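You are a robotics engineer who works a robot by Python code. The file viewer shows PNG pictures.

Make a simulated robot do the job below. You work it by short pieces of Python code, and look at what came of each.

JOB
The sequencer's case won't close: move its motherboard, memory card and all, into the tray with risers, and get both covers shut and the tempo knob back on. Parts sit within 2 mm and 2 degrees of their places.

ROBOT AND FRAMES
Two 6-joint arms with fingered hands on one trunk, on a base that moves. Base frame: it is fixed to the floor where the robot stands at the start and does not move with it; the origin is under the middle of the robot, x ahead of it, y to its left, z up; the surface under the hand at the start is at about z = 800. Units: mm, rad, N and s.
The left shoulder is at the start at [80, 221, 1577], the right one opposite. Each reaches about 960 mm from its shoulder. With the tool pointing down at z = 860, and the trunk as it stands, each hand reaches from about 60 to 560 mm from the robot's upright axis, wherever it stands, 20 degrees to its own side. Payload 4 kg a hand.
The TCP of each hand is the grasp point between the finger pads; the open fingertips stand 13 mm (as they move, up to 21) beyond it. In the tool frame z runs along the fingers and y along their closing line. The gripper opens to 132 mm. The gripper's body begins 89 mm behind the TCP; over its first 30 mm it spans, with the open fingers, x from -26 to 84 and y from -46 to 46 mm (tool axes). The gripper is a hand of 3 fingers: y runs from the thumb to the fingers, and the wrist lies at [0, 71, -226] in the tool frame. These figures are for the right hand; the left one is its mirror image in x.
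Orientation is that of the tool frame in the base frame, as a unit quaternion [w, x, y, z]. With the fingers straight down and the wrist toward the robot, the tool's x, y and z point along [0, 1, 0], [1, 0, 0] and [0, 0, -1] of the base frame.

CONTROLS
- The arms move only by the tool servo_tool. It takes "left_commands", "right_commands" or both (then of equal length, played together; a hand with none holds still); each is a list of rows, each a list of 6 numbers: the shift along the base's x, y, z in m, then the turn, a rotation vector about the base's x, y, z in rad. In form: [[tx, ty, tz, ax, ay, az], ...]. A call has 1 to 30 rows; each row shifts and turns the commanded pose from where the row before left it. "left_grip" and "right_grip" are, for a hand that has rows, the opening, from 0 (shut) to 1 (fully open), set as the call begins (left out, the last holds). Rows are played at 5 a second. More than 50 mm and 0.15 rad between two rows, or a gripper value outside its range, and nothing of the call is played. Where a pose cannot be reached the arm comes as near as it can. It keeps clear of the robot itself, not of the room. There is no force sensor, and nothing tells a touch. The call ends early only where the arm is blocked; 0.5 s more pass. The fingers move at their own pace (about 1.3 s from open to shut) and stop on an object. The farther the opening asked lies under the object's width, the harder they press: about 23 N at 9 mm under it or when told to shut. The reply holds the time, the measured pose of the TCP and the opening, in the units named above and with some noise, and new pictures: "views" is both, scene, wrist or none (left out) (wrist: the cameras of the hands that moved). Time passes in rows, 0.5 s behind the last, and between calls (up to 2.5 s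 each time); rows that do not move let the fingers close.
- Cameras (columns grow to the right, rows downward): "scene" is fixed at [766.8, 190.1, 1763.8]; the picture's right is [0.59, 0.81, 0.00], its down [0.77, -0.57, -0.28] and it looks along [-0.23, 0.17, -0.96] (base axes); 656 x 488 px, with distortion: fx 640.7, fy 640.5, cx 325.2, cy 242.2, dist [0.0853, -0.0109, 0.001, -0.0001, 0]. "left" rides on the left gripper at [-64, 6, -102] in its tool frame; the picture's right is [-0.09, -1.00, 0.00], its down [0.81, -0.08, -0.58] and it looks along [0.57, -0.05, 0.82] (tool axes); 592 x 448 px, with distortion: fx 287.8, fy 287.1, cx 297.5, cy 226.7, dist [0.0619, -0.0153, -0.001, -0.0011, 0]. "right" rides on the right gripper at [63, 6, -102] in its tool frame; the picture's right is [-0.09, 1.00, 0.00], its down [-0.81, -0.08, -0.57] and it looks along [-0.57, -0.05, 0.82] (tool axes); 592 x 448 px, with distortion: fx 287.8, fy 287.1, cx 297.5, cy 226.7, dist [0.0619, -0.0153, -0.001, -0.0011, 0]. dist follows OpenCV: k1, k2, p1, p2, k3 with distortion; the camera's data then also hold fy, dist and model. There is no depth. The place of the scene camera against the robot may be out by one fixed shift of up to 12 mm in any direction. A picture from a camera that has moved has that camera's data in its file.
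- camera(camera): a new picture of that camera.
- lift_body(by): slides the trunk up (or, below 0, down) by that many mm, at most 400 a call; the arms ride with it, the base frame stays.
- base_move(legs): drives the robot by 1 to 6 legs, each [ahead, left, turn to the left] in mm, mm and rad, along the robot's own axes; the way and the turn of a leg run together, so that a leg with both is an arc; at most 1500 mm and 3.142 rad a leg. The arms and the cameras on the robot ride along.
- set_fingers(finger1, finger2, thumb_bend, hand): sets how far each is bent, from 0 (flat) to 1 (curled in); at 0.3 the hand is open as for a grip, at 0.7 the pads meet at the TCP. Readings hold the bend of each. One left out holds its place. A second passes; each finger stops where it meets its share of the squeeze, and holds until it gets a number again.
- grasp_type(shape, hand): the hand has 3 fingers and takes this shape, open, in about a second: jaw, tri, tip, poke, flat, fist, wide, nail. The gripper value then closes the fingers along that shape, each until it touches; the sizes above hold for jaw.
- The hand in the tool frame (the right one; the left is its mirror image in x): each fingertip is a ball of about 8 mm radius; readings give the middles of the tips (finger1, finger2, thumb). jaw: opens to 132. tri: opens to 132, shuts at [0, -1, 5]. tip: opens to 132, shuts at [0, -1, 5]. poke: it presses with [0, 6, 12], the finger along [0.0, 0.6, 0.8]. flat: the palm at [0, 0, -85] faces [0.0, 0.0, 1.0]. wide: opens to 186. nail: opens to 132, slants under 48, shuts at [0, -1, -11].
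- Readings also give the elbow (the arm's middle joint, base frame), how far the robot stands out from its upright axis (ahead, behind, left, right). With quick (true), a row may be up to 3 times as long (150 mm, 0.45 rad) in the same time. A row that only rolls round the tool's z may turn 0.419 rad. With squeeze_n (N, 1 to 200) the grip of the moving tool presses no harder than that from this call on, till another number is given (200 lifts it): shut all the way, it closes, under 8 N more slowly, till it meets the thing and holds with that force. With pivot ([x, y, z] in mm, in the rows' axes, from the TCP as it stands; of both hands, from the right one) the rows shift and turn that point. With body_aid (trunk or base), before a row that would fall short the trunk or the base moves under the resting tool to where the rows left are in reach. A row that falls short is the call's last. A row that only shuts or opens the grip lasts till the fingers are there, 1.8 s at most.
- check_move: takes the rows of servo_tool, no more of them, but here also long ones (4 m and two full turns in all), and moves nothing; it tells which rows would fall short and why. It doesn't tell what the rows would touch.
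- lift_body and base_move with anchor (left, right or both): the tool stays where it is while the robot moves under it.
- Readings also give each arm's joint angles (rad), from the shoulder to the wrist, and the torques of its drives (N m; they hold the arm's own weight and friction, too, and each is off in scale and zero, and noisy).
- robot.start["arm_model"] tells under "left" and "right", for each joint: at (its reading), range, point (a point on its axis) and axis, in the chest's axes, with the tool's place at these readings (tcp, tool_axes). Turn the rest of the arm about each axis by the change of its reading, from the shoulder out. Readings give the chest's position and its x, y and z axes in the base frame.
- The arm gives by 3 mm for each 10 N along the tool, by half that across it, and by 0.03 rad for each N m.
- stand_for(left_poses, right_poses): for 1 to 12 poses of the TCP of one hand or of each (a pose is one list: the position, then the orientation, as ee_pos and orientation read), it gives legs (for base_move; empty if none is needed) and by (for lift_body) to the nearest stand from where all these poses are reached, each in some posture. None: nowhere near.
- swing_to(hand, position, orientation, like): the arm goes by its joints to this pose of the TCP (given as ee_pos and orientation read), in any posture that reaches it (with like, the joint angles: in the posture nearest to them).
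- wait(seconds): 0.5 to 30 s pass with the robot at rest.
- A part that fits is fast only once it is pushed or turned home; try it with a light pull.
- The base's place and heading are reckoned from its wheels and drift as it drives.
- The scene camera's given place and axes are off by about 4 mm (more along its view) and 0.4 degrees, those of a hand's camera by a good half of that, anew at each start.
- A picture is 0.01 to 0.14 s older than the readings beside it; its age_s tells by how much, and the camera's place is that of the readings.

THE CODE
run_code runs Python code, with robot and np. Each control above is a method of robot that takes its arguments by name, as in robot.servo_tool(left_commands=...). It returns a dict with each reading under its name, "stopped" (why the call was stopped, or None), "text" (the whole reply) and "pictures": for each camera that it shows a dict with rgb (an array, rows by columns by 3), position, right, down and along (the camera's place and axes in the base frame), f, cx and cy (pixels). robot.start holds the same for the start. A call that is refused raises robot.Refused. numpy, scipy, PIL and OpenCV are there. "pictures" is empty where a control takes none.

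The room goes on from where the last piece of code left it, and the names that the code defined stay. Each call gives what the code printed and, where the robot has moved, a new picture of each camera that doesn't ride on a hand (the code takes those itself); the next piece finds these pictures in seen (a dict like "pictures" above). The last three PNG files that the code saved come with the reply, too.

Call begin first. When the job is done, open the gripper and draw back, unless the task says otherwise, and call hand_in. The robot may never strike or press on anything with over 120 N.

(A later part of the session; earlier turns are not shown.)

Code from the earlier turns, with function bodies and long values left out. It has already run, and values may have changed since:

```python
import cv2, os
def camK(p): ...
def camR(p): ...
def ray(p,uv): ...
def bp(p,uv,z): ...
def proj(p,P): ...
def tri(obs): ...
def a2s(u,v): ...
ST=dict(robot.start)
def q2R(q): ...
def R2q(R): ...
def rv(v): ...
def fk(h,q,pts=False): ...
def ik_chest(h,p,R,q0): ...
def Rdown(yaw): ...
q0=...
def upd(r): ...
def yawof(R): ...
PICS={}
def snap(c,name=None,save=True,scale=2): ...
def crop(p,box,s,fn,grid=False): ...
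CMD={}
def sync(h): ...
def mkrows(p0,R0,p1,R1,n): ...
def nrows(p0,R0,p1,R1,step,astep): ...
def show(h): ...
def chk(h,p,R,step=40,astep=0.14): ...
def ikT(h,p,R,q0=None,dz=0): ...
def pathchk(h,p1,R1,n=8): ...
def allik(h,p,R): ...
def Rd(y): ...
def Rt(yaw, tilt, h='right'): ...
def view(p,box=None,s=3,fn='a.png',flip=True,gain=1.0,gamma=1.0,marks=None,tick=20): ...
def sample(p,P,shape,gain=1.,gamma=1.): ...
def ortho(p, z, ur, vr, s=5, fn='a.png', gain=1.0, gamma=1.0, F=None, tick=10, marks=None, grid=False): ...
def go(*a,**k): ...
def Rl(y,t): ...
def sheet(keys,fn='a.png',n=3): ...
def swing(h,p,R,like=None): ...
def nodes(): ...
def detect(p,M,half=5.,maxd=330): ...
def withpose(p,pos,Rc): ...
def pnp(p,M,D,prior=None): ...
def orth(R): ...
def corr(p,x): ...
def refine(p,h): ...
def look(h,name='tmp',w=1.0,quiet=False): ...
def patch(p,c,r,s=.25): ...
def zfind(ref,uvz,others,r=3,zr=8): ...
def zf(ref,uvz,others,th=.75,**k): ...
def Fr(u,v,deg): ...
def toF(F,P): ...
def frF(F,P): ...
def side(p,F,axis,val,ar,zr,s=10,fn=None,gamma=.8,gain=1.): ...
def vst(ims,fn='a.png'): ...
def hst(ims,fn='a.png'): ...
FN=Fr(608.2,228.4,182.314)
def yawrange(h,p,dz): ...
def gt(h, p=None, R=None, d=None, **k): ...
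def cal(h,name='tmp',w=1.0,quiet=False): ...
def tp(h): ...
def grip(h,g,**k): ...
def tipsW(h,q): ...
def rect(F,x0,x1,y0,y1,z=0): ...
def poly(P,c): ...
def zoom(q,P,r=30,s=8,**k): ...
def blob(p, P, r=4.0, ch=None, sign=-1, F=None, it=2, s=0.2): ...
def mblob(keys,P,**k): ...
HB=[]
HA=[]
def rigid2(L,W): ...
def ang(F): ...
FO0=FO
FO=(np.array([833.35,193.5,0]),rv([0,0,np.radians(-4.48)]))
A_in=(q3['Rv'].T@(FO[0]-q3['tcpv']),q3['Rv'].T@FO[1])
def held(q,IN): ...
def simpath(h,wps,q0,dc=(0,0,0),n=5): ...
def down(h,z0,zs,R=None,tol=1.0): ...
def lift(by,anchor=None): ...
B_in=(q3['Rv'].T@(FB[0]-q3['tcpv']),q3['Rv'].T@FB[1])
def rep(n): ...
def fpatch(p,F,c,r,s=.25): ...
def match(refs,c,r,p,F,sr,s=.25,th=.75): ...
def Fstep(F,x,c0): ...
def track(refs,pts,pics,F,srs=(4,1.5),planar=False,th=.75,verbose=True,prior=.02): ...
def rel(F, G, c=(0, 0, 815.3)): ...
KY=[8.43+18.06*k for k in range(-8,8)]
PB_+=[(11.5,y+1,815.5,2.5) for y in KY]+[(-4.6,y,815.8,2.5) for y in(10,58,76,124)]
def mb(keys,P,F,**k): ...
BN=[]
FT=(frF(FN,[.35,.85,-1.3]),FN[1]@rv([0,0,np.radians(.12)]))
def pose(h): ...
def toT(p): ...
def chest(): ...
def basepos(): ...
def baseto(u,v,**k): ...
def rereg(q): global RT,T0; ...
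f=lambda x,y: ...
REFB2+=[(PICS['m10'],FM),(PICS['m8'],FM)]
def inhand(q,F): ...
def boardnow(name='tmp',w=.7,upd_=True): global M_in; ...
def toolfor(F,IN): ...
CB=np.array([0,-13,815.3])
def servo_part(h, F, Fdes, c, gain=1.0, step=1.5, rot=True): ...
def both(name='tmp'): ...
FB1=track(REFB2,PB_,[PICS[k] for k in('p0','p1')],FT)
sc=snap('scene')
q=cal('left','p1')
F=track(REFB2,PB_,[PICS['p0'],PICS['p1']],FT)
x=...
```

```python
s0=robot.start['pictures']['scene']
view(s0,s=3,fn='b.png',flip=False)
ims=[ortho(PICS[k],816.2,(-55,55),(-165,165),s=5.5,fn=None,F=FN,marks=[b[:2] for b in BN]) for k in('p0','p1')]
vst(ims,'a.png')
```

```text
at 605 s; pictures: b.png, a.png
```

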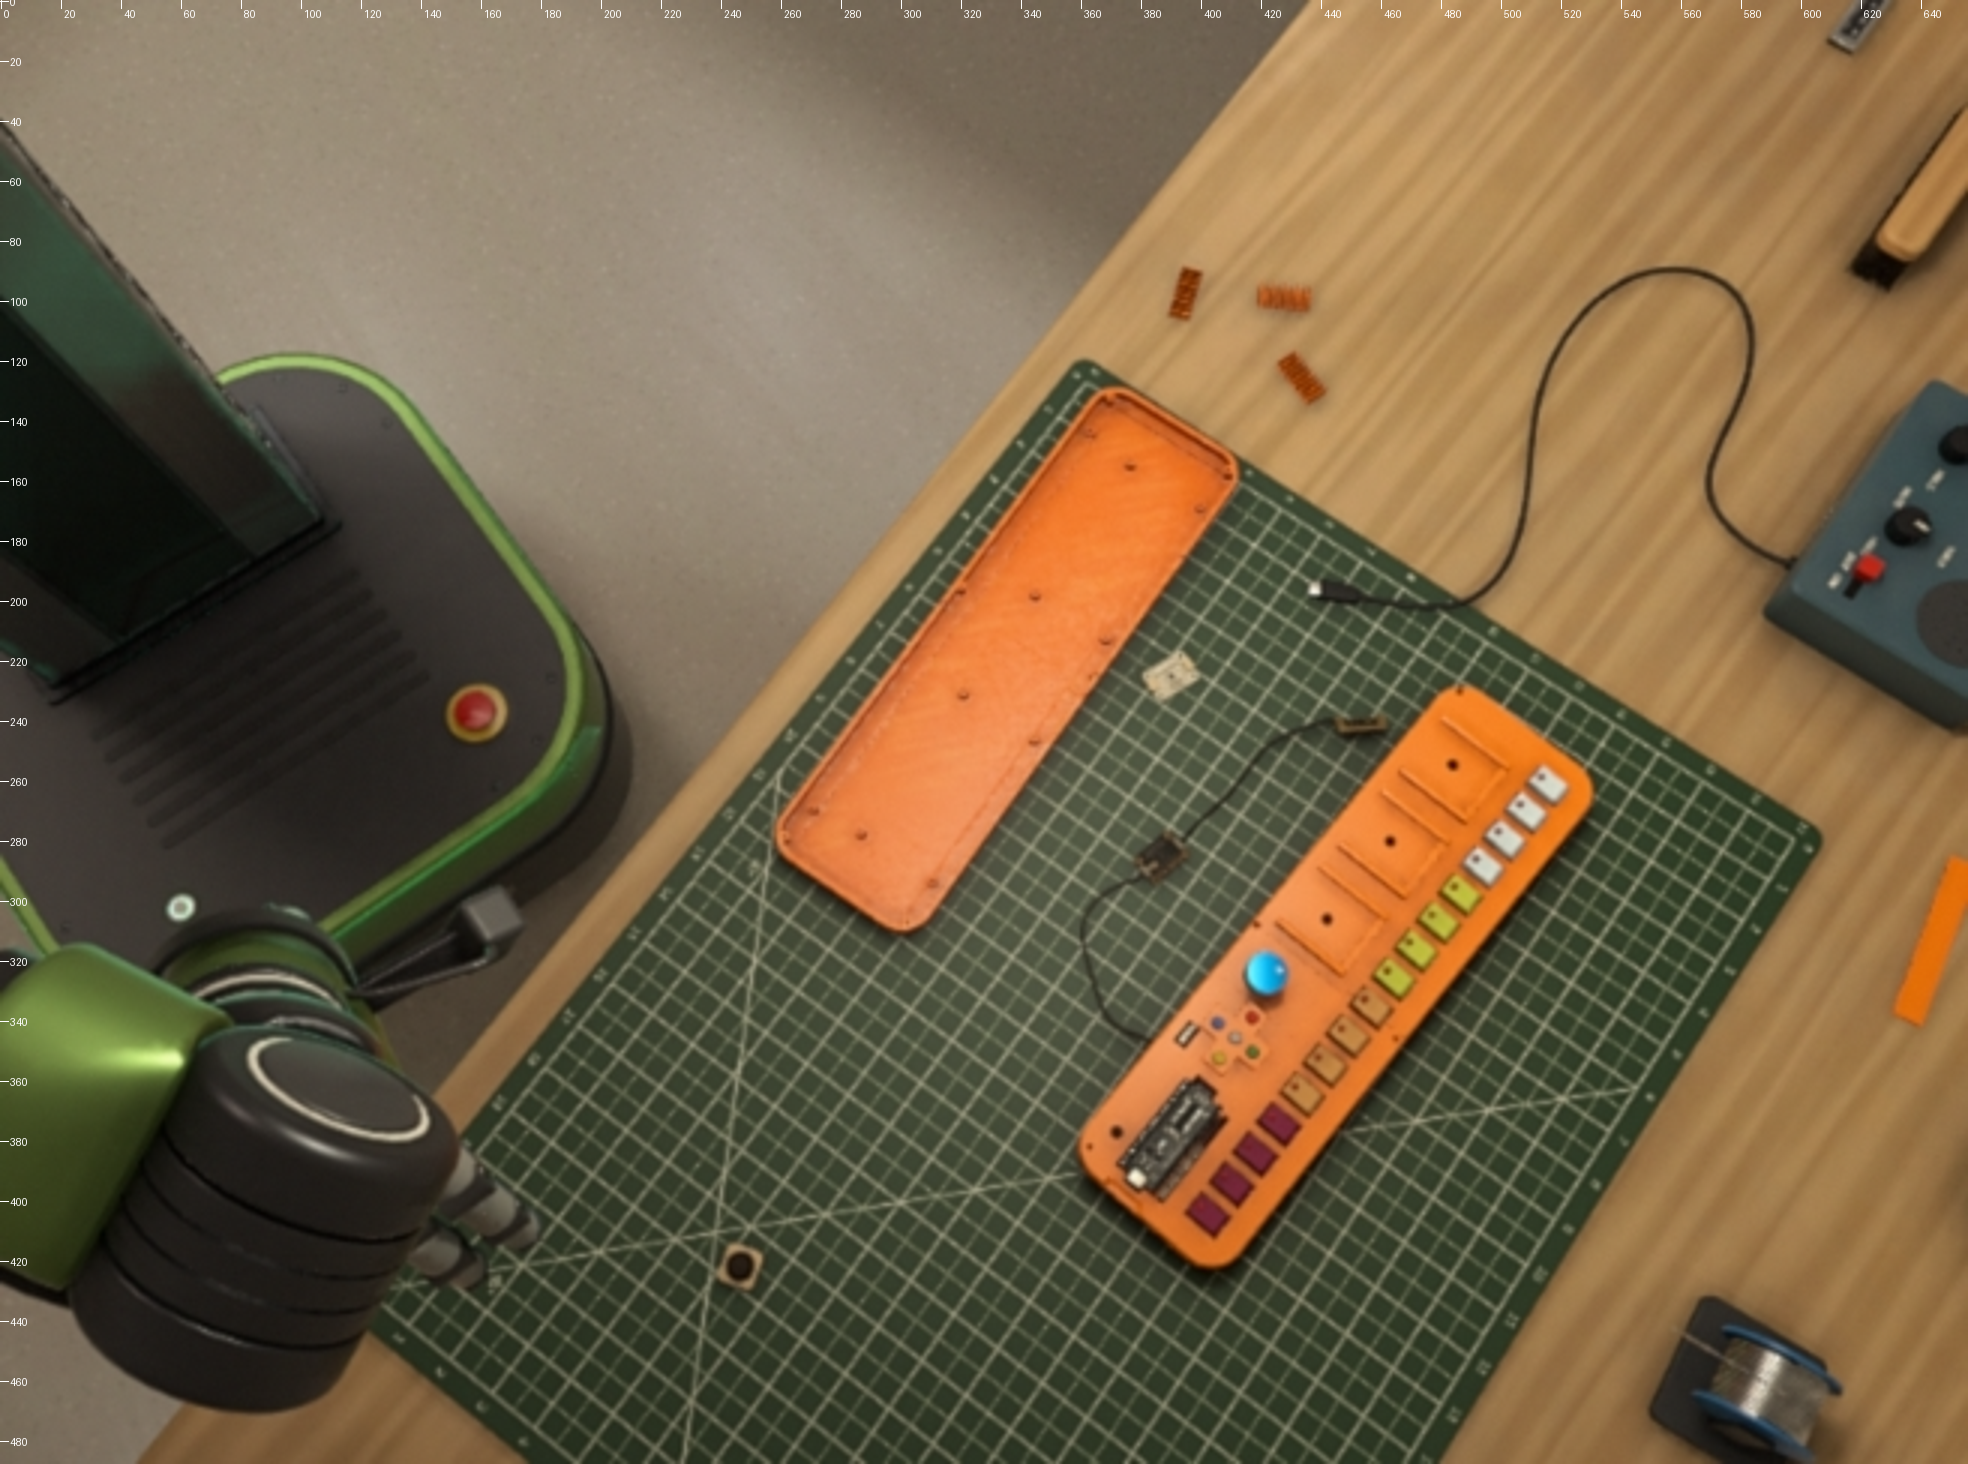

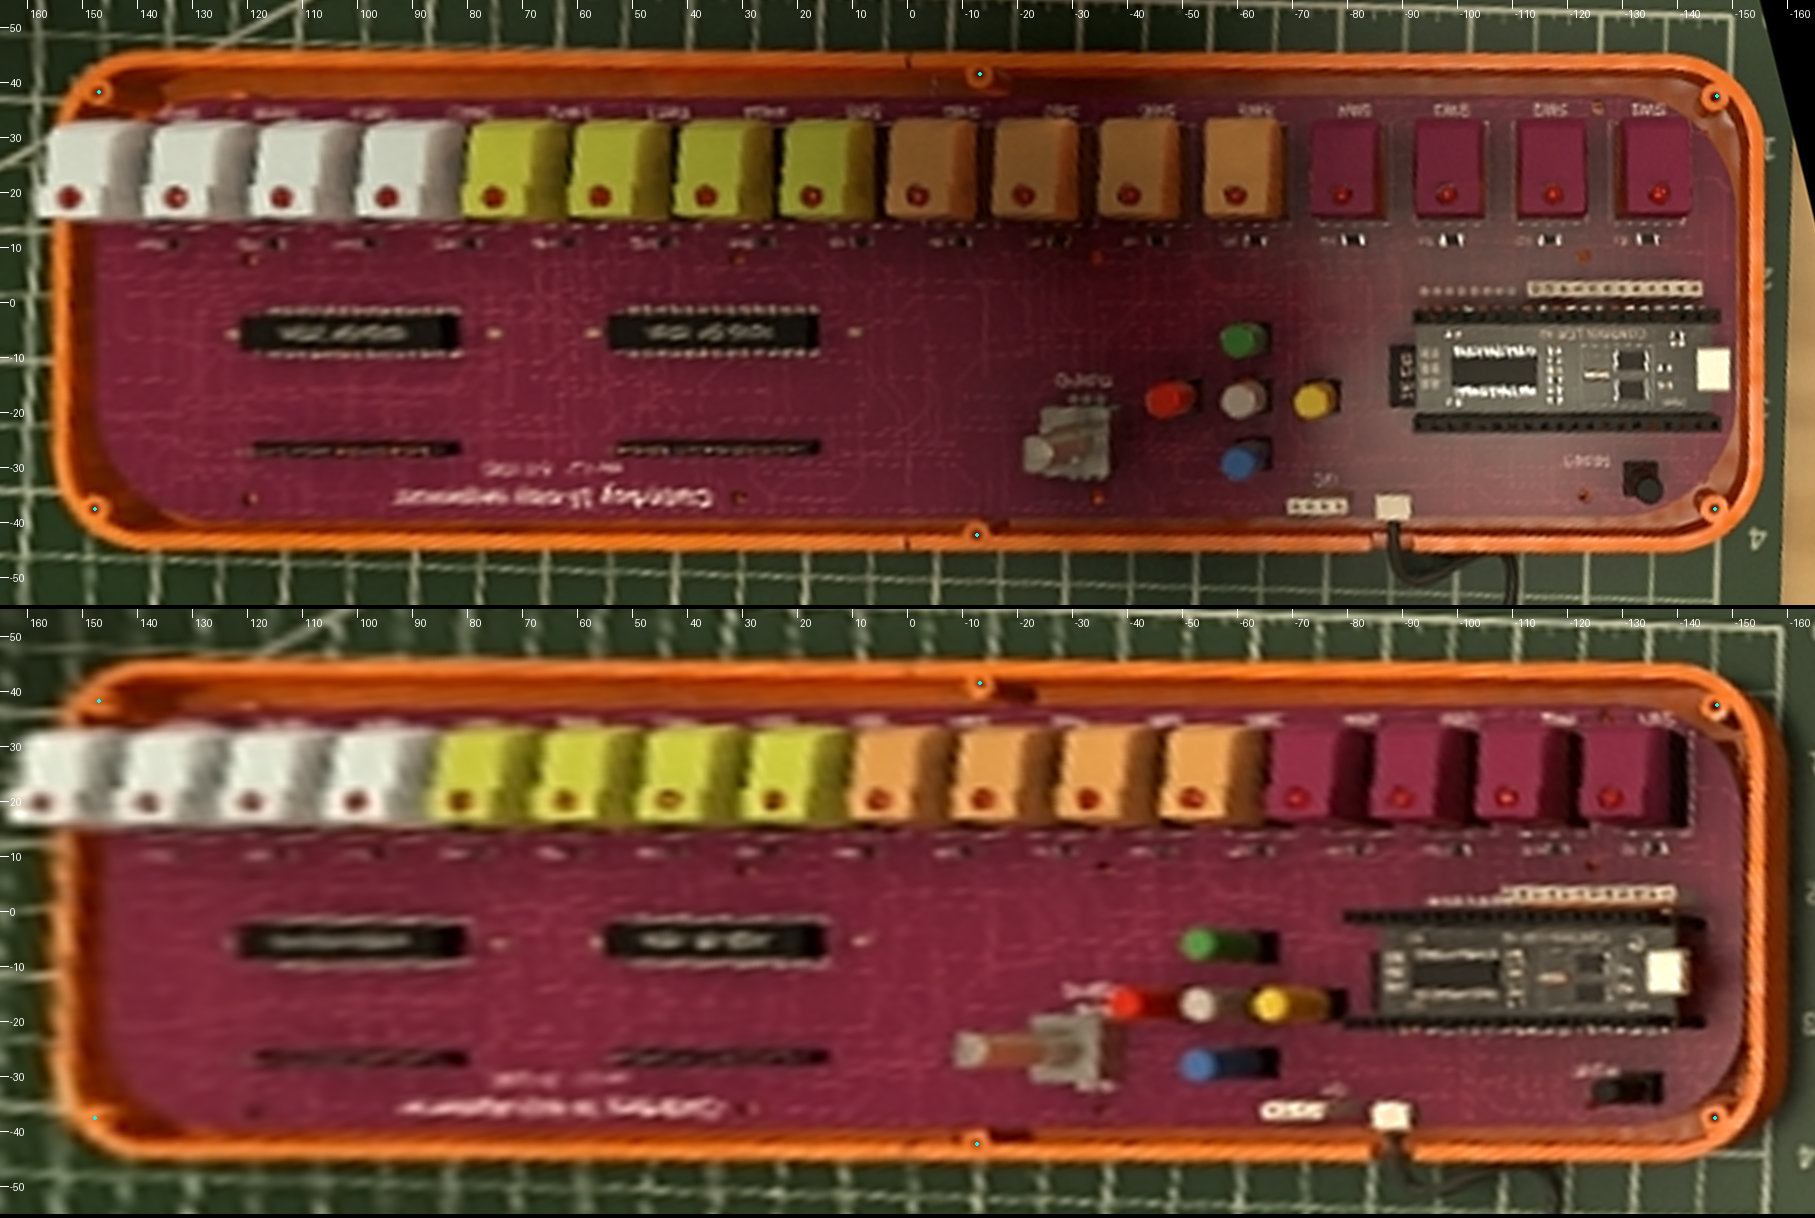

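```python
print(FO0,FO); print(B_in,A_in)
sheet(['b1','b4','e1','b5','b6','g9'],'a.png')
ims=[ortho(PICS[k],824.3,(-55,55),(-25,165),s=5,fn=None,F=F_,marks=[b[:2] for b in HB]) for k,F_ in(('b1',FO0),('b4',FO0),('e1',FO0),('b1',FO))]
vst([hst(ims[:2],None),hst(ims[2:],None)],'b.png')
for k in ['b0','b1','b2','b3','b4','b5','b6','b7','e0','e1','g9','g8']: print(k,PICS[k]['hand'],PICS[k]['tcpv'],round(yawof(PICS[k]['Rv']),1),PICS[k]['n'])
```

```text
(array([833.2, 193.2,   0. ]), array([[ 1.  ,  0.06,  0.  ],
       [-0.06,  1.  , -0.  ],
       [-0.  ,  0.  ,  1.  ]])) (array([833.35, 193.5 ,   0.  ]), array([[ 1.  ,  0.08,  0.  ],
       [-0.08,  1.  , -0.  ],
       [-0.  ,  0.  ,  1.  ]]))
(array([ 60.83,  -4.04, 829.31]), array([[ 0., -1.,  0.],
       [-1., -0.,  0.],
       [-0., -0., -1.]])) (array([-60.32,  -1.18, 827.18]), array([[ 0.01, -1.  , -0.  ],
       [-1.  , -0.01,  0.  ],
       [-0.  ,  0.  , -1.  ]]))
b0 right [816.11 128.23 885.22] 170.2 171
b1 right [837.58 252.17 860.19] 175.5 92
b2 right [836.44 254.68 840.68] 175.5 70
b3 right [837.96 255.71 829.22] 175.6 63
b4 right [837.99 255.72 829.21] 175.6 61
b5 right [838.14 255.51 833.97] 175.5 58
b6 left [826.67 287.97 886.4 ] -167.3 110
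b7 right [800.65 128.42 941.42] 170.0 71
e0 right [802.45 129.14 880.23] 120.0 178
e1 right [815.89 190.3  876.62] 169.8 152
g9 right [604.09 -70.52 886.72] 163.0 143
g8 right [603.4  -73.73 824.44] 162.5 84
at 605 s; pictures: a.png, b.png
```

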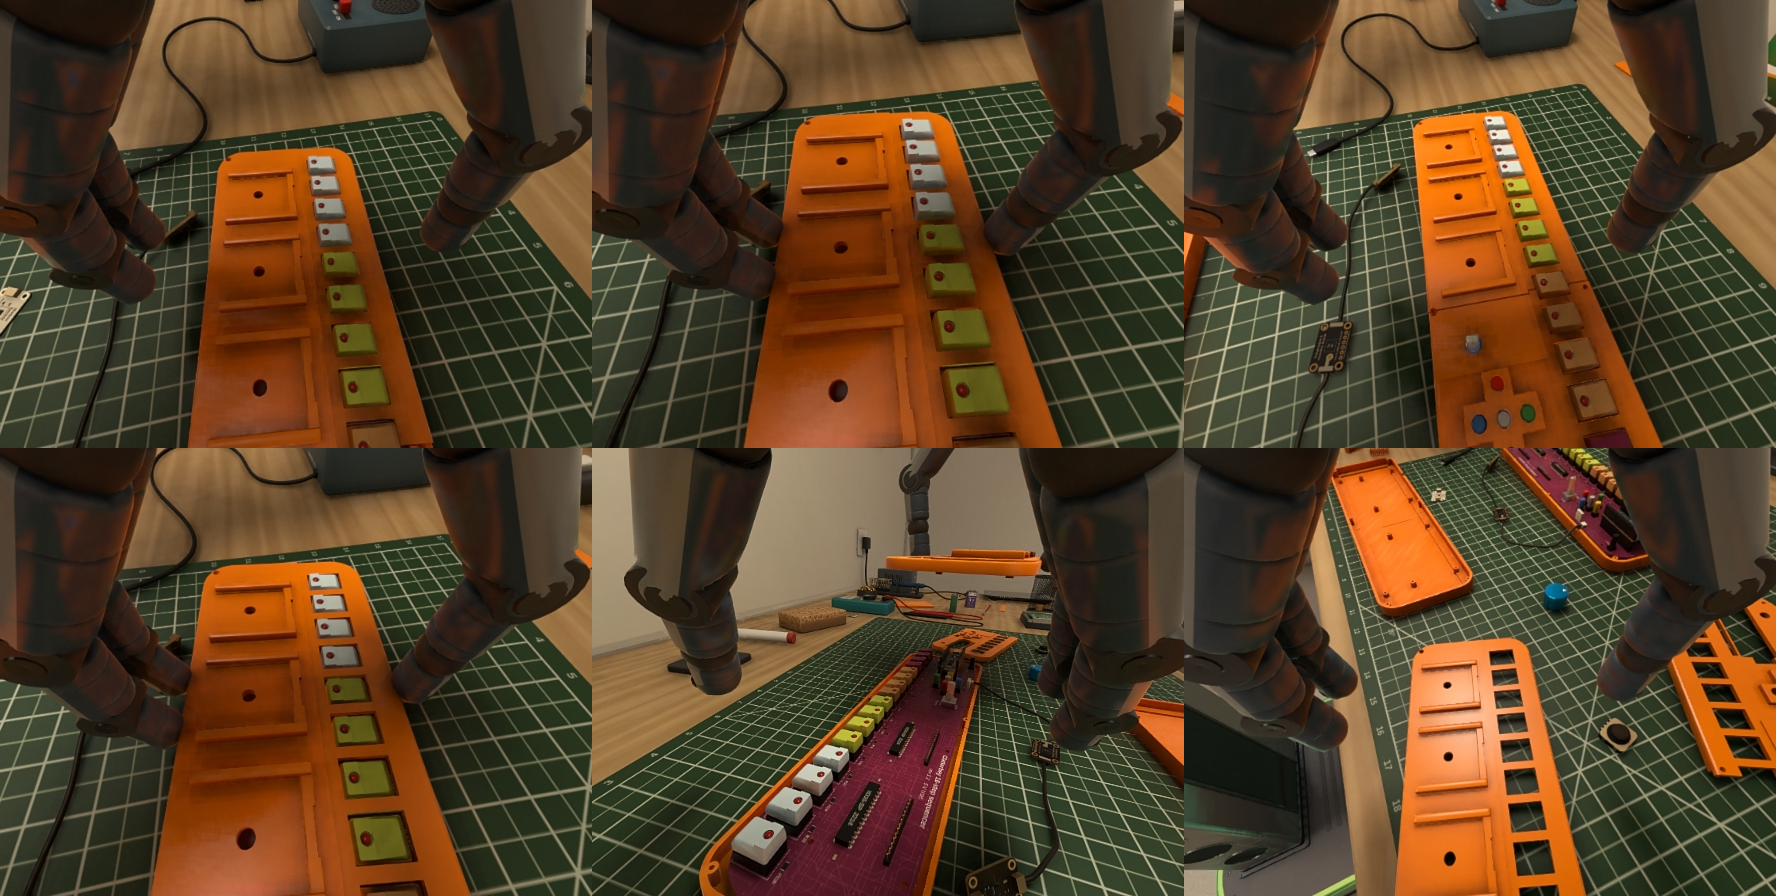

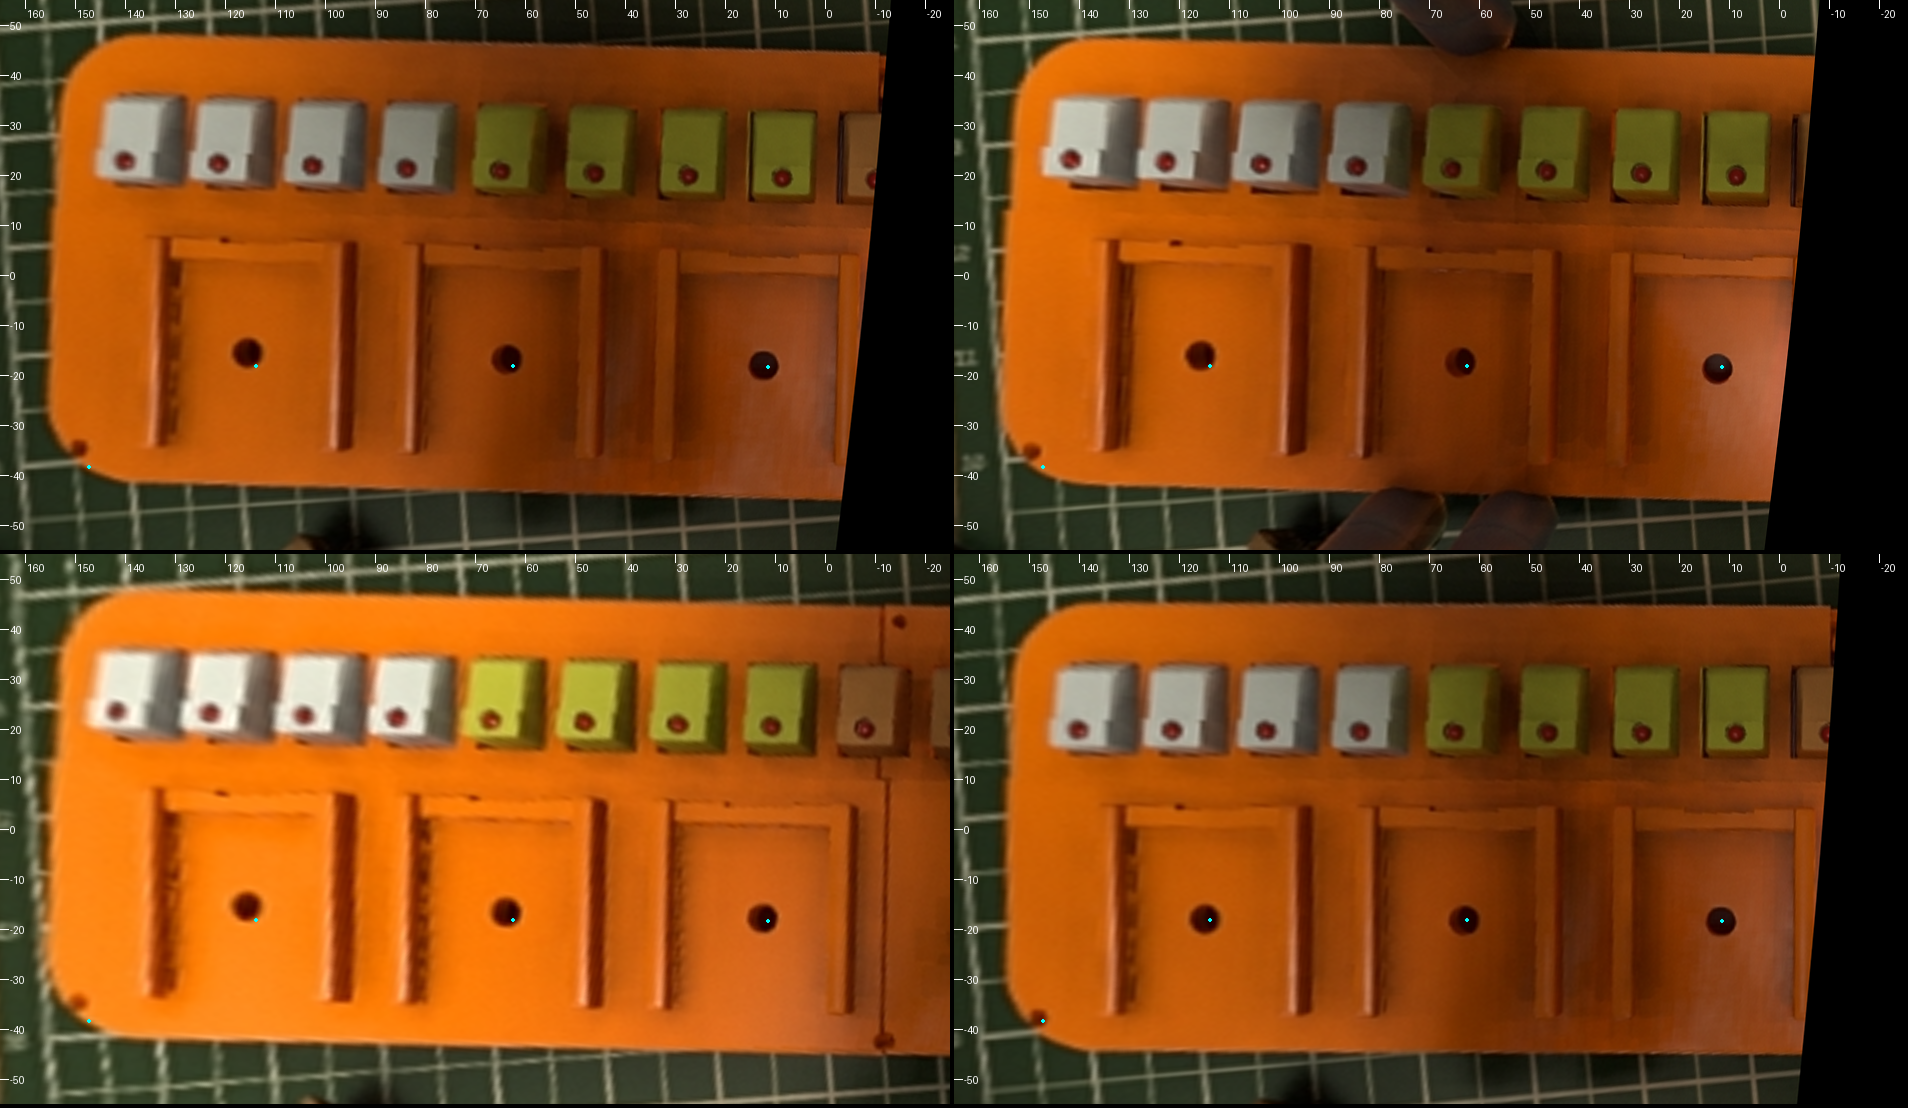

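```python
print(KY, np.array(robot.start['arm_model']['right']['joints'] if 'joints' in robot.start['arm_model']['right'] else 0) if False else '')
am=robot.start['arm_model']['right']; print([ (j['range']) for j in (am['joints'] if 'joints' in am else am) ] if True else '')
print(ST['trunk travel left (down, up)'])
tgt=frF(FN,(0,66,826)); print(tgt)
q0=ST['right_joint angles']
for dc in [(0,0,0),(-30,0,0),(-60,0,0),(-30,-40,0),(-60,-40,0),(0,-40,0),(0,-80,0),(-30,-80,0),(0,-120,0),(-30,40,0),(-60,40,0)]:
    a=simpath('right',[((635,60,930),150),((604,-72,890),163),((604,-72,816),163),((604,-72,845),163)],q0,dc)
    qq=ikT('right',np.array((604,-72,845.))-dc,Rd(163),q0)[0]
    b=simpath('right',[((604,-72,845),163),((660,-40,850),163),((660,-40,850),80),((660,-20,850),2.3),((tgt[0],tgt[1],855),2.3),((tgt[0],tgt[1],826),2.3),((tgt[0],tgt[1],880),2.3)],qq,dc,n=6)
    print(dc,a,b)
```

```text
[-136.04999999999998, -117.98999999999998, -99.92999999999998, -81.87, -63.809999999999995, -45.74999999999999, -27.689999999999998, -9.629999999999999, 8.43, 26.49, 44.55, 62.60999999999999, 80.66999999999999, 98.72999999999999, 116.78999999999999, 134.85] 
Traceback (most recent call last):
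  File "code108", line 3, in <module>
    am=robot.start['arm_model']['right']; print([ (j['range']) for j in (am['joints'] if 'joints' in am else am) ] if True else '')
                                                   ~^^^^^^^^^
TypeError: string indices must be integers, not 'str'
at 605 s; pictures: none, as the robot has not moved
```

```python
print(am['range'])
print(ST['trunk travel left (down, up)'])
tgt=frF(FN,(0,66,826)); print(tgt)
q0=ST['right_joint angles']
for dc in [(0,0,0),(-30,0,0),(-60,0,0),(-30,-40,0),(-60,-40,0),(0,-40,0),(0,-80,0),(-30,-80,0),(0,-120,0),(-30,40,0),(-60,40,0)]:
    a=simpath('right',[((635,60,930),150),((604,-72,890),163),((604,-72,816),163),((604,-72,845),163)],q0,dc)
    qq=ikT('right',np.array((604,-72,845.))-dc,Rd(163),q0)[0]
    b=simpath('right',[((604,-72,845),163),((660,-40,850),163),((660,-40,850),80),((660,-20,850),2.3),((tgt[0],tgt[1],855),2.3),((tgt[0],tgt[1],826),2.3),((tgt[0],tgt[1],880),2.3)],qq,dc,n=6)
    print(dc,a,b)
```

```text
[[-1.8675, 1.8675], [-1.15192, 2.16421], [0.0, 0.0], [0.03491, 2.56563], [-2.86234, 2.86234], [-2.00713, 2.00713], [-3.00197, 3.00197]]
[-827.0, 13.0]
[610.86 162.45 826.  ]
(0, 0, 0) (0.37, 0.0) (0.0, 0.002)
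(-30, 0, 0) (0.35, 0.0) (0.01, 0.0)
(-60, 0, 0) (0.33, 0.0) (0.03, 0.0)
(-30, -40, 0) (0.61, 0.0) (0.02, 0.0)
(-60, -40, 0) (0.56, 0.0) (0.04, 0.0)
(0, -40, 0) (0.63, 0.0) (0.0, 0.001)
(0, -80, 0) (0.57, 0.0) (0.01, 0.0)
(-30, -80, 0) (0.61, 0.0) (0.03, 0.0)
(0, -120, 0) (0.52, 0.0) (0.01, 0.0)
(-30, 40, 0) (0.04, 0.0) (0.0, 0.02)
(-60, 40, 0) (0.07, 0.0) (0.0, 0.014)
at 605 s; pictures: none, as the robot has not moved
```

```python
def tracepath(h,wps,q0,dc=(0,0,0),n=3):
    q=np.array(q0,float)
    for (p0,y0),(p1,y1) in zip(wps[:-1],wps[1:]):
        for i in range(1,n+1):
            t=i/n;p=np.array(p0)*(1-t)+np.array(p1)*t;q,e,m=ikT(h,p-np.array(dc),Rd(y0+(y1-y0)*t),q)
            print(np.round(p),round(y0+(y1-y0)*t),np.round(q,2),round(float(m),2),round(float(e),3))
    return q
dc=np.array((-30,-40,0))
qq=ikT('right',np.array((604,-72,845.))-dc,Rd(163),q0)[0]
tracepath('right',[((604,-72,845),163),((660,-40,850),163),((660,-40,850),80),((660,-20,850),2.3),((tgt[0],tgt[1],855),2.3),((tgt[0],tgt[1],826),2.3),((tgt[0],tgt[1],880),2.3)],qq,dc)
for yaw in (2.3,-5,10):
  for dc in [(0,0,0),(-60,0,0),(-120,0,0),(-60,-80,0),(0,-120,0),(-60,-160,0),(-120,-80,0),(-100,100,0),(-160,150,0)]:
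    print(yaw,dc,[(round(float(m),2),np.round(q,2)) for m,q in allik('right',tgt+[0,0,20]-np.array(dc),Rd(yaw))][:2])
  break
```

```text
[623. -61. 847.] 163 [-0.22 -0.35  0.    1.62 -0.53 -0.72 -2.29] 0.71 0.0
[641. -51. 848.] 163 [-0.24 -0.3   0.    1.59 -0.54 -0.75 -2.28] 0.73 0.0
[660. -40. 850.] 163 [-0.26 -0.25  0.    1.56 -0.54 -0.77 -2.26] 0.74 0.0
[660. -40. 850.] 135 [-0.34 -0.19  0.    1.5  -0.72 -1.11 -1.73] 0.9 0.0
[660. -40. 850.] 108 [-0.36 -0.1   0.    1.42 -0.7  -1.43 -1.35] 0.57 0.0
[660. -40. 850.] 80 [-0.33 -0.01  0.    1.32 -0.59 -1.7  -0.99] 0.31 0.0
[660. -33. 850.] 54 [-0.29  0.06  0.    1.24 -0.41 -1.88 -0.63] 0.13 0.0
[660. -27. 850.] 28 [-0.23  0.1   0.    1.19 -0.16 -1.98 -0.24] 0.03 0.0
[660. -20. 850.] 2 [-0.16  0.11  0.    1.18  0.11 -1.98  0.17] 0.02 0.0
[644.  41. 852.] 2 [-0.32  0.11  0.    1.18  0.22 -1.96  0.33] 0.04 0.0
[627. 102. 853.] 2 [-0.48  0.14  0.    1.15  0.31 -1.92  0.48] 0.09 0.0
[611. 162. 855.] 2 [-0.62  0.2   0.    1.07  0.4  -1.86  0.61] 0.15 0.0
[611. 162. 845.] 2 [-0.62  0.22  0.    1.02  0.39 -1.83  0.6 ] 0.18 0.0
[611. 162. 836.] 2 [-0.62  0.23  0.    0.97  0.39 -1.79  0.58] 0.22 0.0
[611. 162. 826.] 2 [-0.62  0.25  0.    0.91  0.39 -1.75  0.57] 0.25 0.0
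[611. 162. 844.] 2 [-0.62  0.22  0.    1.02  0.39 -1.82  0.6 ] 0.19 0.0
[611. 162. 862.] 2 [-0.62  0.19  0.    1.11  0.4  -1.88  0.62] 0.12 0.0
[611. 162. 880.] 2 [-0.62  0.17  0.    1.19  0.41 -1.94  0.65] 0.07 0.0
2.3 (0, 0, 0) [(0.13, array([-0.58,  0.07,  0.  ,  1.22,  0.38, -1.88,  0.58])), (0.1, array([-0.58,  0.07,  0.  ,  1.22, -2.76,  1.88, -2.56]))]
2.3 (-60, 0, 0) [(0.14, array([-0.5 ,  0.22,  0.  ,  1.02,  0.33, -1.86,  0.49])), (0.05, array([-0.5 ,  0.22,  0.  ,  1.02, -2.82,  1.86, -2.65]))]
2.3 (-120, 0, 0) [(0.23, array([-0.44,  0.43,  0.  ,  0.71,  0.28, -1.78,  0.4 ])), (0.0, array([-0.44,  0.43,  0.  ,  0.71, -2.86,  1.78, -2.74]))]
2.3 (-60, -80, 0) [(0.27, array([-0.65,  0.4 ,  0.  ,  0.76,  0.4 , -1.74,  0.59])), (0.12, array([-0.65,  0.4 ,  0.  ,  0.76, -2.74,  1.74, -2.55]))]
2.3 (0, -120, 0) [(0.3, array([-0.8 ,  0.33,  0.  ,  0.86,  0.48, -1.71,  0.73])), (0.2, array([-0.8 ,  0.33,  0.  ,  0.86, -2.66,  1.71, -2.41]))]
2.3 (-60, -160, 0) []
2.3 (-120, -80, 0) []
2.3 (-100, 100, 0) [(0.08, array([-0.25,  0.21,  0.  ,  1.03,  0.17, -1.93,  0.25]))]
2.3 (-160, 150, 0) [(0.15, array([-0.12,  0.39,  0.  ,  0.77,  0.07, -1.86,  0.11]))]
at 605 s; pictures: none, as the robot has not moved
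```

```python
for dc in [(0,0,0),(0,-30,0),(0,-60,0),(-20,-30,0),(-20,-60,0),(0,-90,0),(20,-60,0),(20,-90,0)]:
    a=simpath('right',[((635,60,930),150),((604,-72,890),163),((604,-72,816),163),((604,-72,840),163)],q0,dc)
    qq=ikT('right',np.array((604,-72,845.))-dc,Rd(163),q0)[0]
    b=simpath('right',[((604,-72,840),163),((730,120,840),150),((730,120,840),80),((730,120,840),2.3)],qq,dc,n=6)
    c=simpath('right',[((604,-72,840),163),((730,120,840),150),((730,120,840),80),((730,120,840),2.3),((730,140,850),2.3),((tgt[0],tgt[1],850),2.3),((tgt[0],tgt[1],824),2.3),((tgt[0],tgt[1],880),2.3)],qq,dc,n=6)
    print(dc,a,b,c)
tracepath('right',[((604,-72,840),163),((730,120,840),150),((730,120,840),80),((730,120,840),2.3),((730,140,850),2.3),((tgt[0],tgt[1],850),2.3),((tgt[0],tgt[1],824),2.3)],qq,(0,-60,0),2)
```

```text
(0, 0, 0) (0.37, 0.0) (0.16, 0.0) (0.02, 0.0)
(0, -30, 0) (0.61, 0.0) (0.2, 0.0) (0.06, 0.0)
(0, -60, 0) (0.61, 0.0) (0.28, 0.0) (0.09, 0.0)
(-20, -30, 0) (0.56, 0.0) (0.29, 0.0) (0.05, 0.0)
(-20, -60, 0) (0.63, 0.0) (0.11, 0.018) (0.0, 0.27)
(0, -90, 0) (0.56, 0.0) (0.03, 0.019) (0.0, 0.257)
(20, -60, 0) (0.58, 0.0) (0.2, 0.0) (0.1, 0.0)
(20, -90, 0) (0.53, 0.0) (0.29, 0.0) (0.13, 0.0)
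[667.  24. 840.] 156 [-0.59 -0.18  0.    1.47 -0.71 -1.01 -1.8 ] 0.97 0.0
[730. 120. 840.] 150 [-0.7   0.14  0.    1.11 -0.74 -1.13 -1.59] 0.88 0.0
[730. 120. 840.] 115 [-0.7   0.28  0.    0.91 -0.66 -1.47 -1.11] 0.54 0.0
[730. 120. 840.] 80 [-0.65  0.43  0.    0.68 -0.43 -1.67 -0.63] 0.33 0.0
[730. 120. 840.] 41 [-0.57  0.54  0.    0.49 -0.08 -1.73 -0.1 ] 0.28 0.0
[730. 120. 840.] 2 [-0.47  0.49  0.    0.59  0.3  -1.71  0.41] 0.29 0.0
[730. 130. 845.] 2 [-0.49  0.5   0.    0.59  0.31 -1.72  0.43] 0.29 0.0
[730. 140. 850.] 2 [-0.51  0.51  0.    0.59  0.32 -1.72  0.45] 0.28 0.0
[670. 151. 850.] 2 [-0.6   0.31  0.    0.91  0.38 -1.81  0.57] 0.2 0.0
[611. 162. 850.] 2 [-0.7   0.18  0.    1.09  0.44 -1.82  0.68] 0.19 0.0
[611. 162. 837.] 2 [-0.7   0.2   0.    1.03  0.43 -1.78  0.66] 0.23 0.0
[611. 162. 824.] 2 [-0.7   0.22  0.    0.95  0.43 -1.73  0.64] 0.28 0.0
at 605 s; pictures: none, as the robot has not moved
```

```python
baseto(286.6,116)
q=look('right','tmp');rereg(q)
go('right',(600,-120,900),Rd(163),step=25)
q=cal('right','s0')
gt('right',(604,-60,880),Rd(163),step=20)
q=cal('right','s1')
sheet(['s0','s1'],'a.png',n=2)
```

```text
base (array([286.38, 114.54]), np.float64(0.031115975705059695)) [640.22 371.26 940.6 ] [636.66  10.25 931.8 ]
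tmp n 184 tcp read [636.66  10.25 931.8 ] vis [637.07   9.2  931.82] yaw 150.06/150.11 w 130.7
rereg 0.0450232365294419 [ 0.41 -1.06  0.02]
right pos [ 599.14 -122.4   900.7 ] yaw 162.9 z [-0. -0. -1.] w 130.7 q [0.01, -0.56, 0.0, 1.916, -0.319, -0.71, -2.648]
  err [-0.86 -2.4   0.7 ]
s0 n 167 tcp read [ 599.65 -122.46  900.5 ] vis [ 600.46 -122.04  901.02] yaw 162.94/162.97 w 130.7
   off [-0.46  2.04 -1.02] [ 0.04 -0.02  0.03]
right pos [604.17 -59.66 879.  ] yaw 162.9 z [-0. -0. -1.] w 130.7 q [-0.36, -0.497, 0.0, 1.815, -0.588, -0.836, -2.157]
  err [ 0.63 -1.7   0.02]
s1 n 143 tcp read [604.2  -59.56 878.7 ] vis [604.21 -58.36 878.79] yaw 162.94/162.94 w 130.7
   off [-0.67  0.4   0.18] [ 0.13 -0.05  0.09]
at 614 s; pictures: scene, a.png
```

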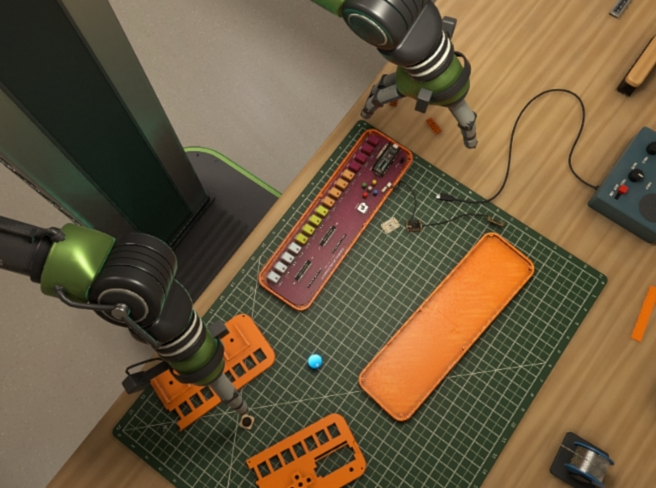

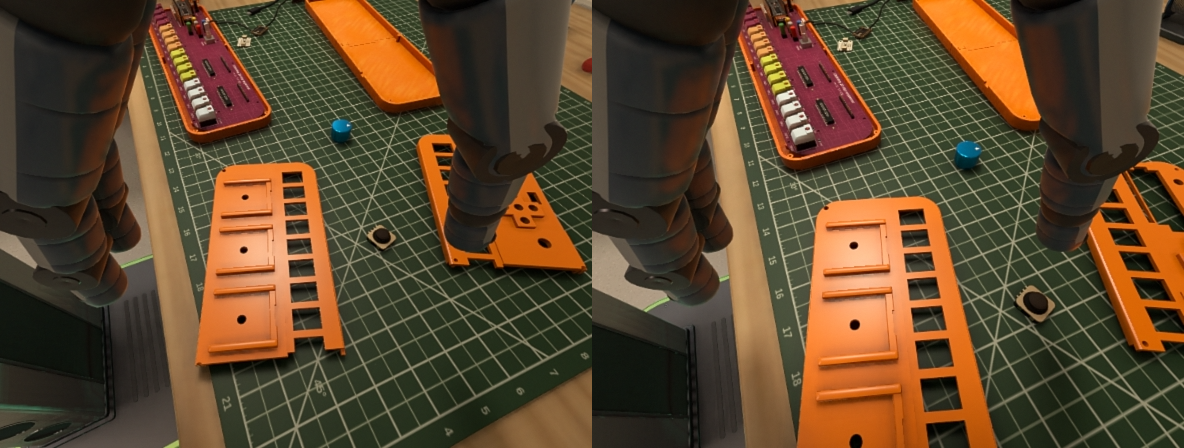

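```python
Fg=Fr(0,0,-17);Fg=(np.array([604,-72,0])-Fg[1]@np.array([0,64,0])+[0,0,-13.4],Fg[1])
W=[]
for h_ in HB[:3]:
    P=frF(Fg,h_)
    X,e=mblob(['s0','s1','g9'],P,r=6.5,it=4);W.append(X);print(X,e)
Fp,res=rigid2(HB[:3],W);print(Fp[0],ang(Fp),res)
dz=np.mean([w[2] for w in W])-825
FB0=(Fp[0]+[0,0,dz],Fp[1])
vst([ortho(PICS[k],824.3,(-50,50),(-20,162),s=8,fn=None,F=FB0,marks=[b[:2] for b in HB]) for k in('s0','s1')],'a.png')
```

```text
[ 567.   -115.16  811.62] [array([ 0.1, -0. ]), array([-0.1,  0. ])]
[582.36 -66.35 811.66] [array([ 0.1, -0. ]), array([0. , 0.1]), array([-0.1, -0. ])]
[597.88 -17.12 811.65] [array([ 0., -0.]), array([-0.,  0.]), array([-0., -0.])]
[ 581.13 -131.38    0.  ] -17.366934740240612 0.1466856529847007
at 614 s; pictures: a.png
```

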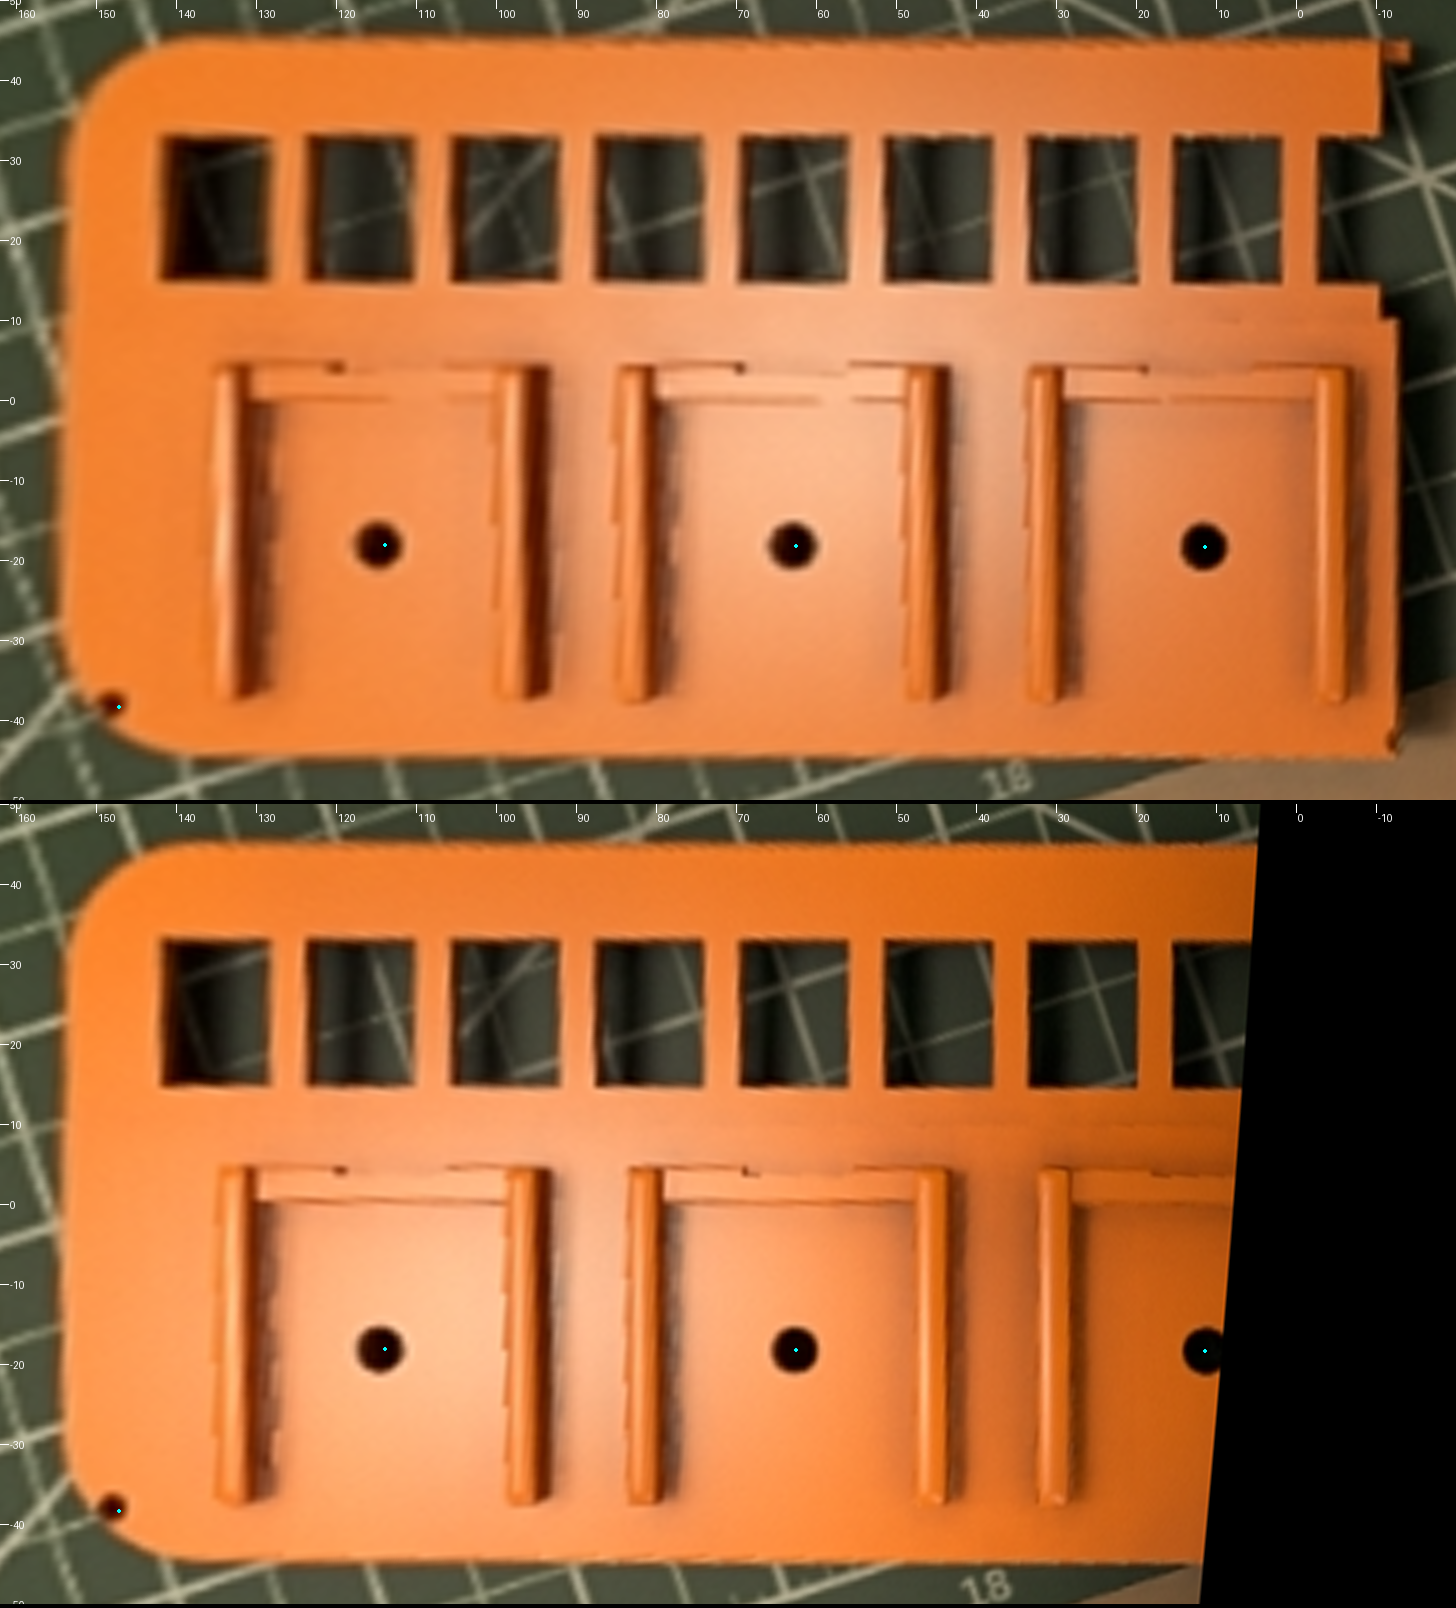

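```python
def prof(p,F,P0,d,w,L=2.5,s=.1,hw=2.):
    # colour profile across an edge: P0 point, d direction across, w direction along
    t=np.arange(-L,L+.001,s);a=np.linspace(-hw,hw,9)
    P=np.array(P0,float)+t[:,None,None]*np.array(d,float)+a[None,:,None]*np.array(w,float)
    uv=proj(p,frF(F,P.reshape(-1,3))).astype(np.float32).reshape(len(t),len(a),2);H,W=p['rgb'].shape[:2]
    if uv.min()<1 or uv[...,0].max()>W-2 or uv[...,1].max()>H-2: return None,None
    im=cv2.remap(p['rgb'].astype(np.float32),uv[...,0],uv[...,1],cv2.INTER_CUBIC).mean(1)
    return t,im
def edge(p,F,P0,d,w,ch=(1,0,0),sign=0,L=2.,hw=2.,mn=20):
    t,im=prof(p,F,P0,d,w,L,.1,hw)
    if t is None: return None
    g=im@np.array(ch,float);dg=np.gradient(g)
    dg=np.abs(dg) if sign==0 else dg*sign
    i=dg.argmax()
    if i<2 or i>len(t)-3 or np.ptp(g)<mn: return None
    m=np.clip(dg-.5*dg[i],0,None);lo=i;hi=i
    while lo>0 and m[lo-1]>0: lo-=1
    while hi<len(t)-1 and m[hi+1]>0: hi+=1
    return float((t[lo:hi+1]*m[lo:hi+1]).sum()/m[lo:hi+1].sum())
for k in('s0','s1','g9'):
    p=PICS[k];print(k,toF(FB0,p['position']))
    for y in KY[8:]:
        e=[edge(p,FB0,(14.7,y,824.3),(1,0,0),(0,1,0),sign=-1),edge(p,FB0,(33.1,y,824.3),(1,0,0),(0,1,0),sign=1),
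           edge(p,FB0,(24,y-7,824.3),(0,1,0),(1,0,0),sign=-1),edge(p,FB0,(24,y+7,824.3),(0,1,0),(1,0,0),sign=1),
           edge(p,FB0,(45,y,824.3),(1,0,0),(0,1,0),sign=-1),edge(p,FB0,(-45,y,825),(1,0,0),(0,1,0),sign=1)]
        print(round(y,1),[None if x is None else round(x+b,2) for x,b in zip(e,(14.7,33.1,-7,7,45,-45))])
```

```text
s0 [  11.35  -46.49 1015.18]
8.4 [14.59, 32.94, -6.67, 7.02, 45.28, -44.62]
26.5 [14.55, 32.88, -6.77, 7.05, 45.1, -44.5]
44.5 [14.68, 32.88, -6.73, 7.02, 44.9, -44.56]
62.6 [14.49, 33.02, -6.59, 6.97, 45.05, -44.42]
80.7 [14.72, 33.04, -6.78, 6.89, 44.67, -44.43]
98.7 [14.75, 33.07, -6.67, 7.16, 45.15, -44.39]
116.8 [14.54, 33.13, -6.22, 6.86, 45.23, -44.46]
134.8 [14.77, 32.89, -6.68, 6.8, 45.34, -44.29]
s1 [ -4.12  15.5  993.  ]
8.4 [None, 32.89, None, 6.99, 45.13, None]
26.5 [14.52, 32.89, -6.76, 7.02, 45.03, -44.77]
44.5 [14.51, 32.96, -6.73, 7.02, 44.87, -44.78]
62.6 [14.58, 33.04, -6.66, 6.94, 45.12, -44.82]
80.7 [14.63, 33.06, -6.81, 7.01, 45.1, -44.69]
98.7 [14.61, 33.06, -6.83, 6.87, 45.01, -44.52]
116.8 [14.66, 33.05, -6.71, 6.86, 45.26, -44.56]
134.8 [14.7, 32.99, -6.71, 7.11, 45.21, -44.48]
g9 [   4.67    4.22 1001.24]
8.4 [14.43, 32.81, -6.73, 6.97, 44.86, -44.87]
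26.5 [14.52, 32.91, -6.72, 7.04, 44.98, -44.84]
44.5 [14.51, 32.95, -6.75, 6.94, 44.91, -44.78]
62.6 [14.5, 33.03, -6.64, 6.98, 45.12, -44.66]
80.7 [14.53, 33.06, -6.71, 7.09, 44.88, -44.51]
98.7 [14.62, 33.01, -6.76, 6.99, 45.04, -44.56]
116.8 [14.68, 33.09, -6.71, 7.09, 45.27, -44.49]
134.8 [14.72, 33.04, -6.63, 7.09, 45.21, -44.37]
at 614 s; pictures: none, as the robot has not moved
```

```python
for p,F in REFB2: print(p['hand'],toF(F,p['position']))
FBD=track(REFB2,PB_,[PICS['p0'],PICS['p1']],FT)
print(toF(FBD,PICS['p0']['position']))
ims=[ortho(p,827.5,(8,40),(-30,150),s=10,fn=None,F=F,tick=5) for p,F in REFB2[:5]]
vst(ims,'a.png')
```

```text
left [ -28.99  129.31 1015.56]
left [ -41.88   19.23 1031.78]
left [  -9.13  -41.93 1010.99]
left [  10.87   63.83 1003.26]
right [ -20.94 -127.5   985.78]
right [   9.63 -133.54  980.63]
right [ 23.46 -64.75 947.34]
right [ 24.13 -61.67 935.45]
left [ 27.17 -82.48 935.75]
left [ 28.5  -83.87 956.08]
track n [57, 56] inl 110 med 0.17
[  -1.82 -109.53 1007.72]
at 614 s; pictures: a.png
```

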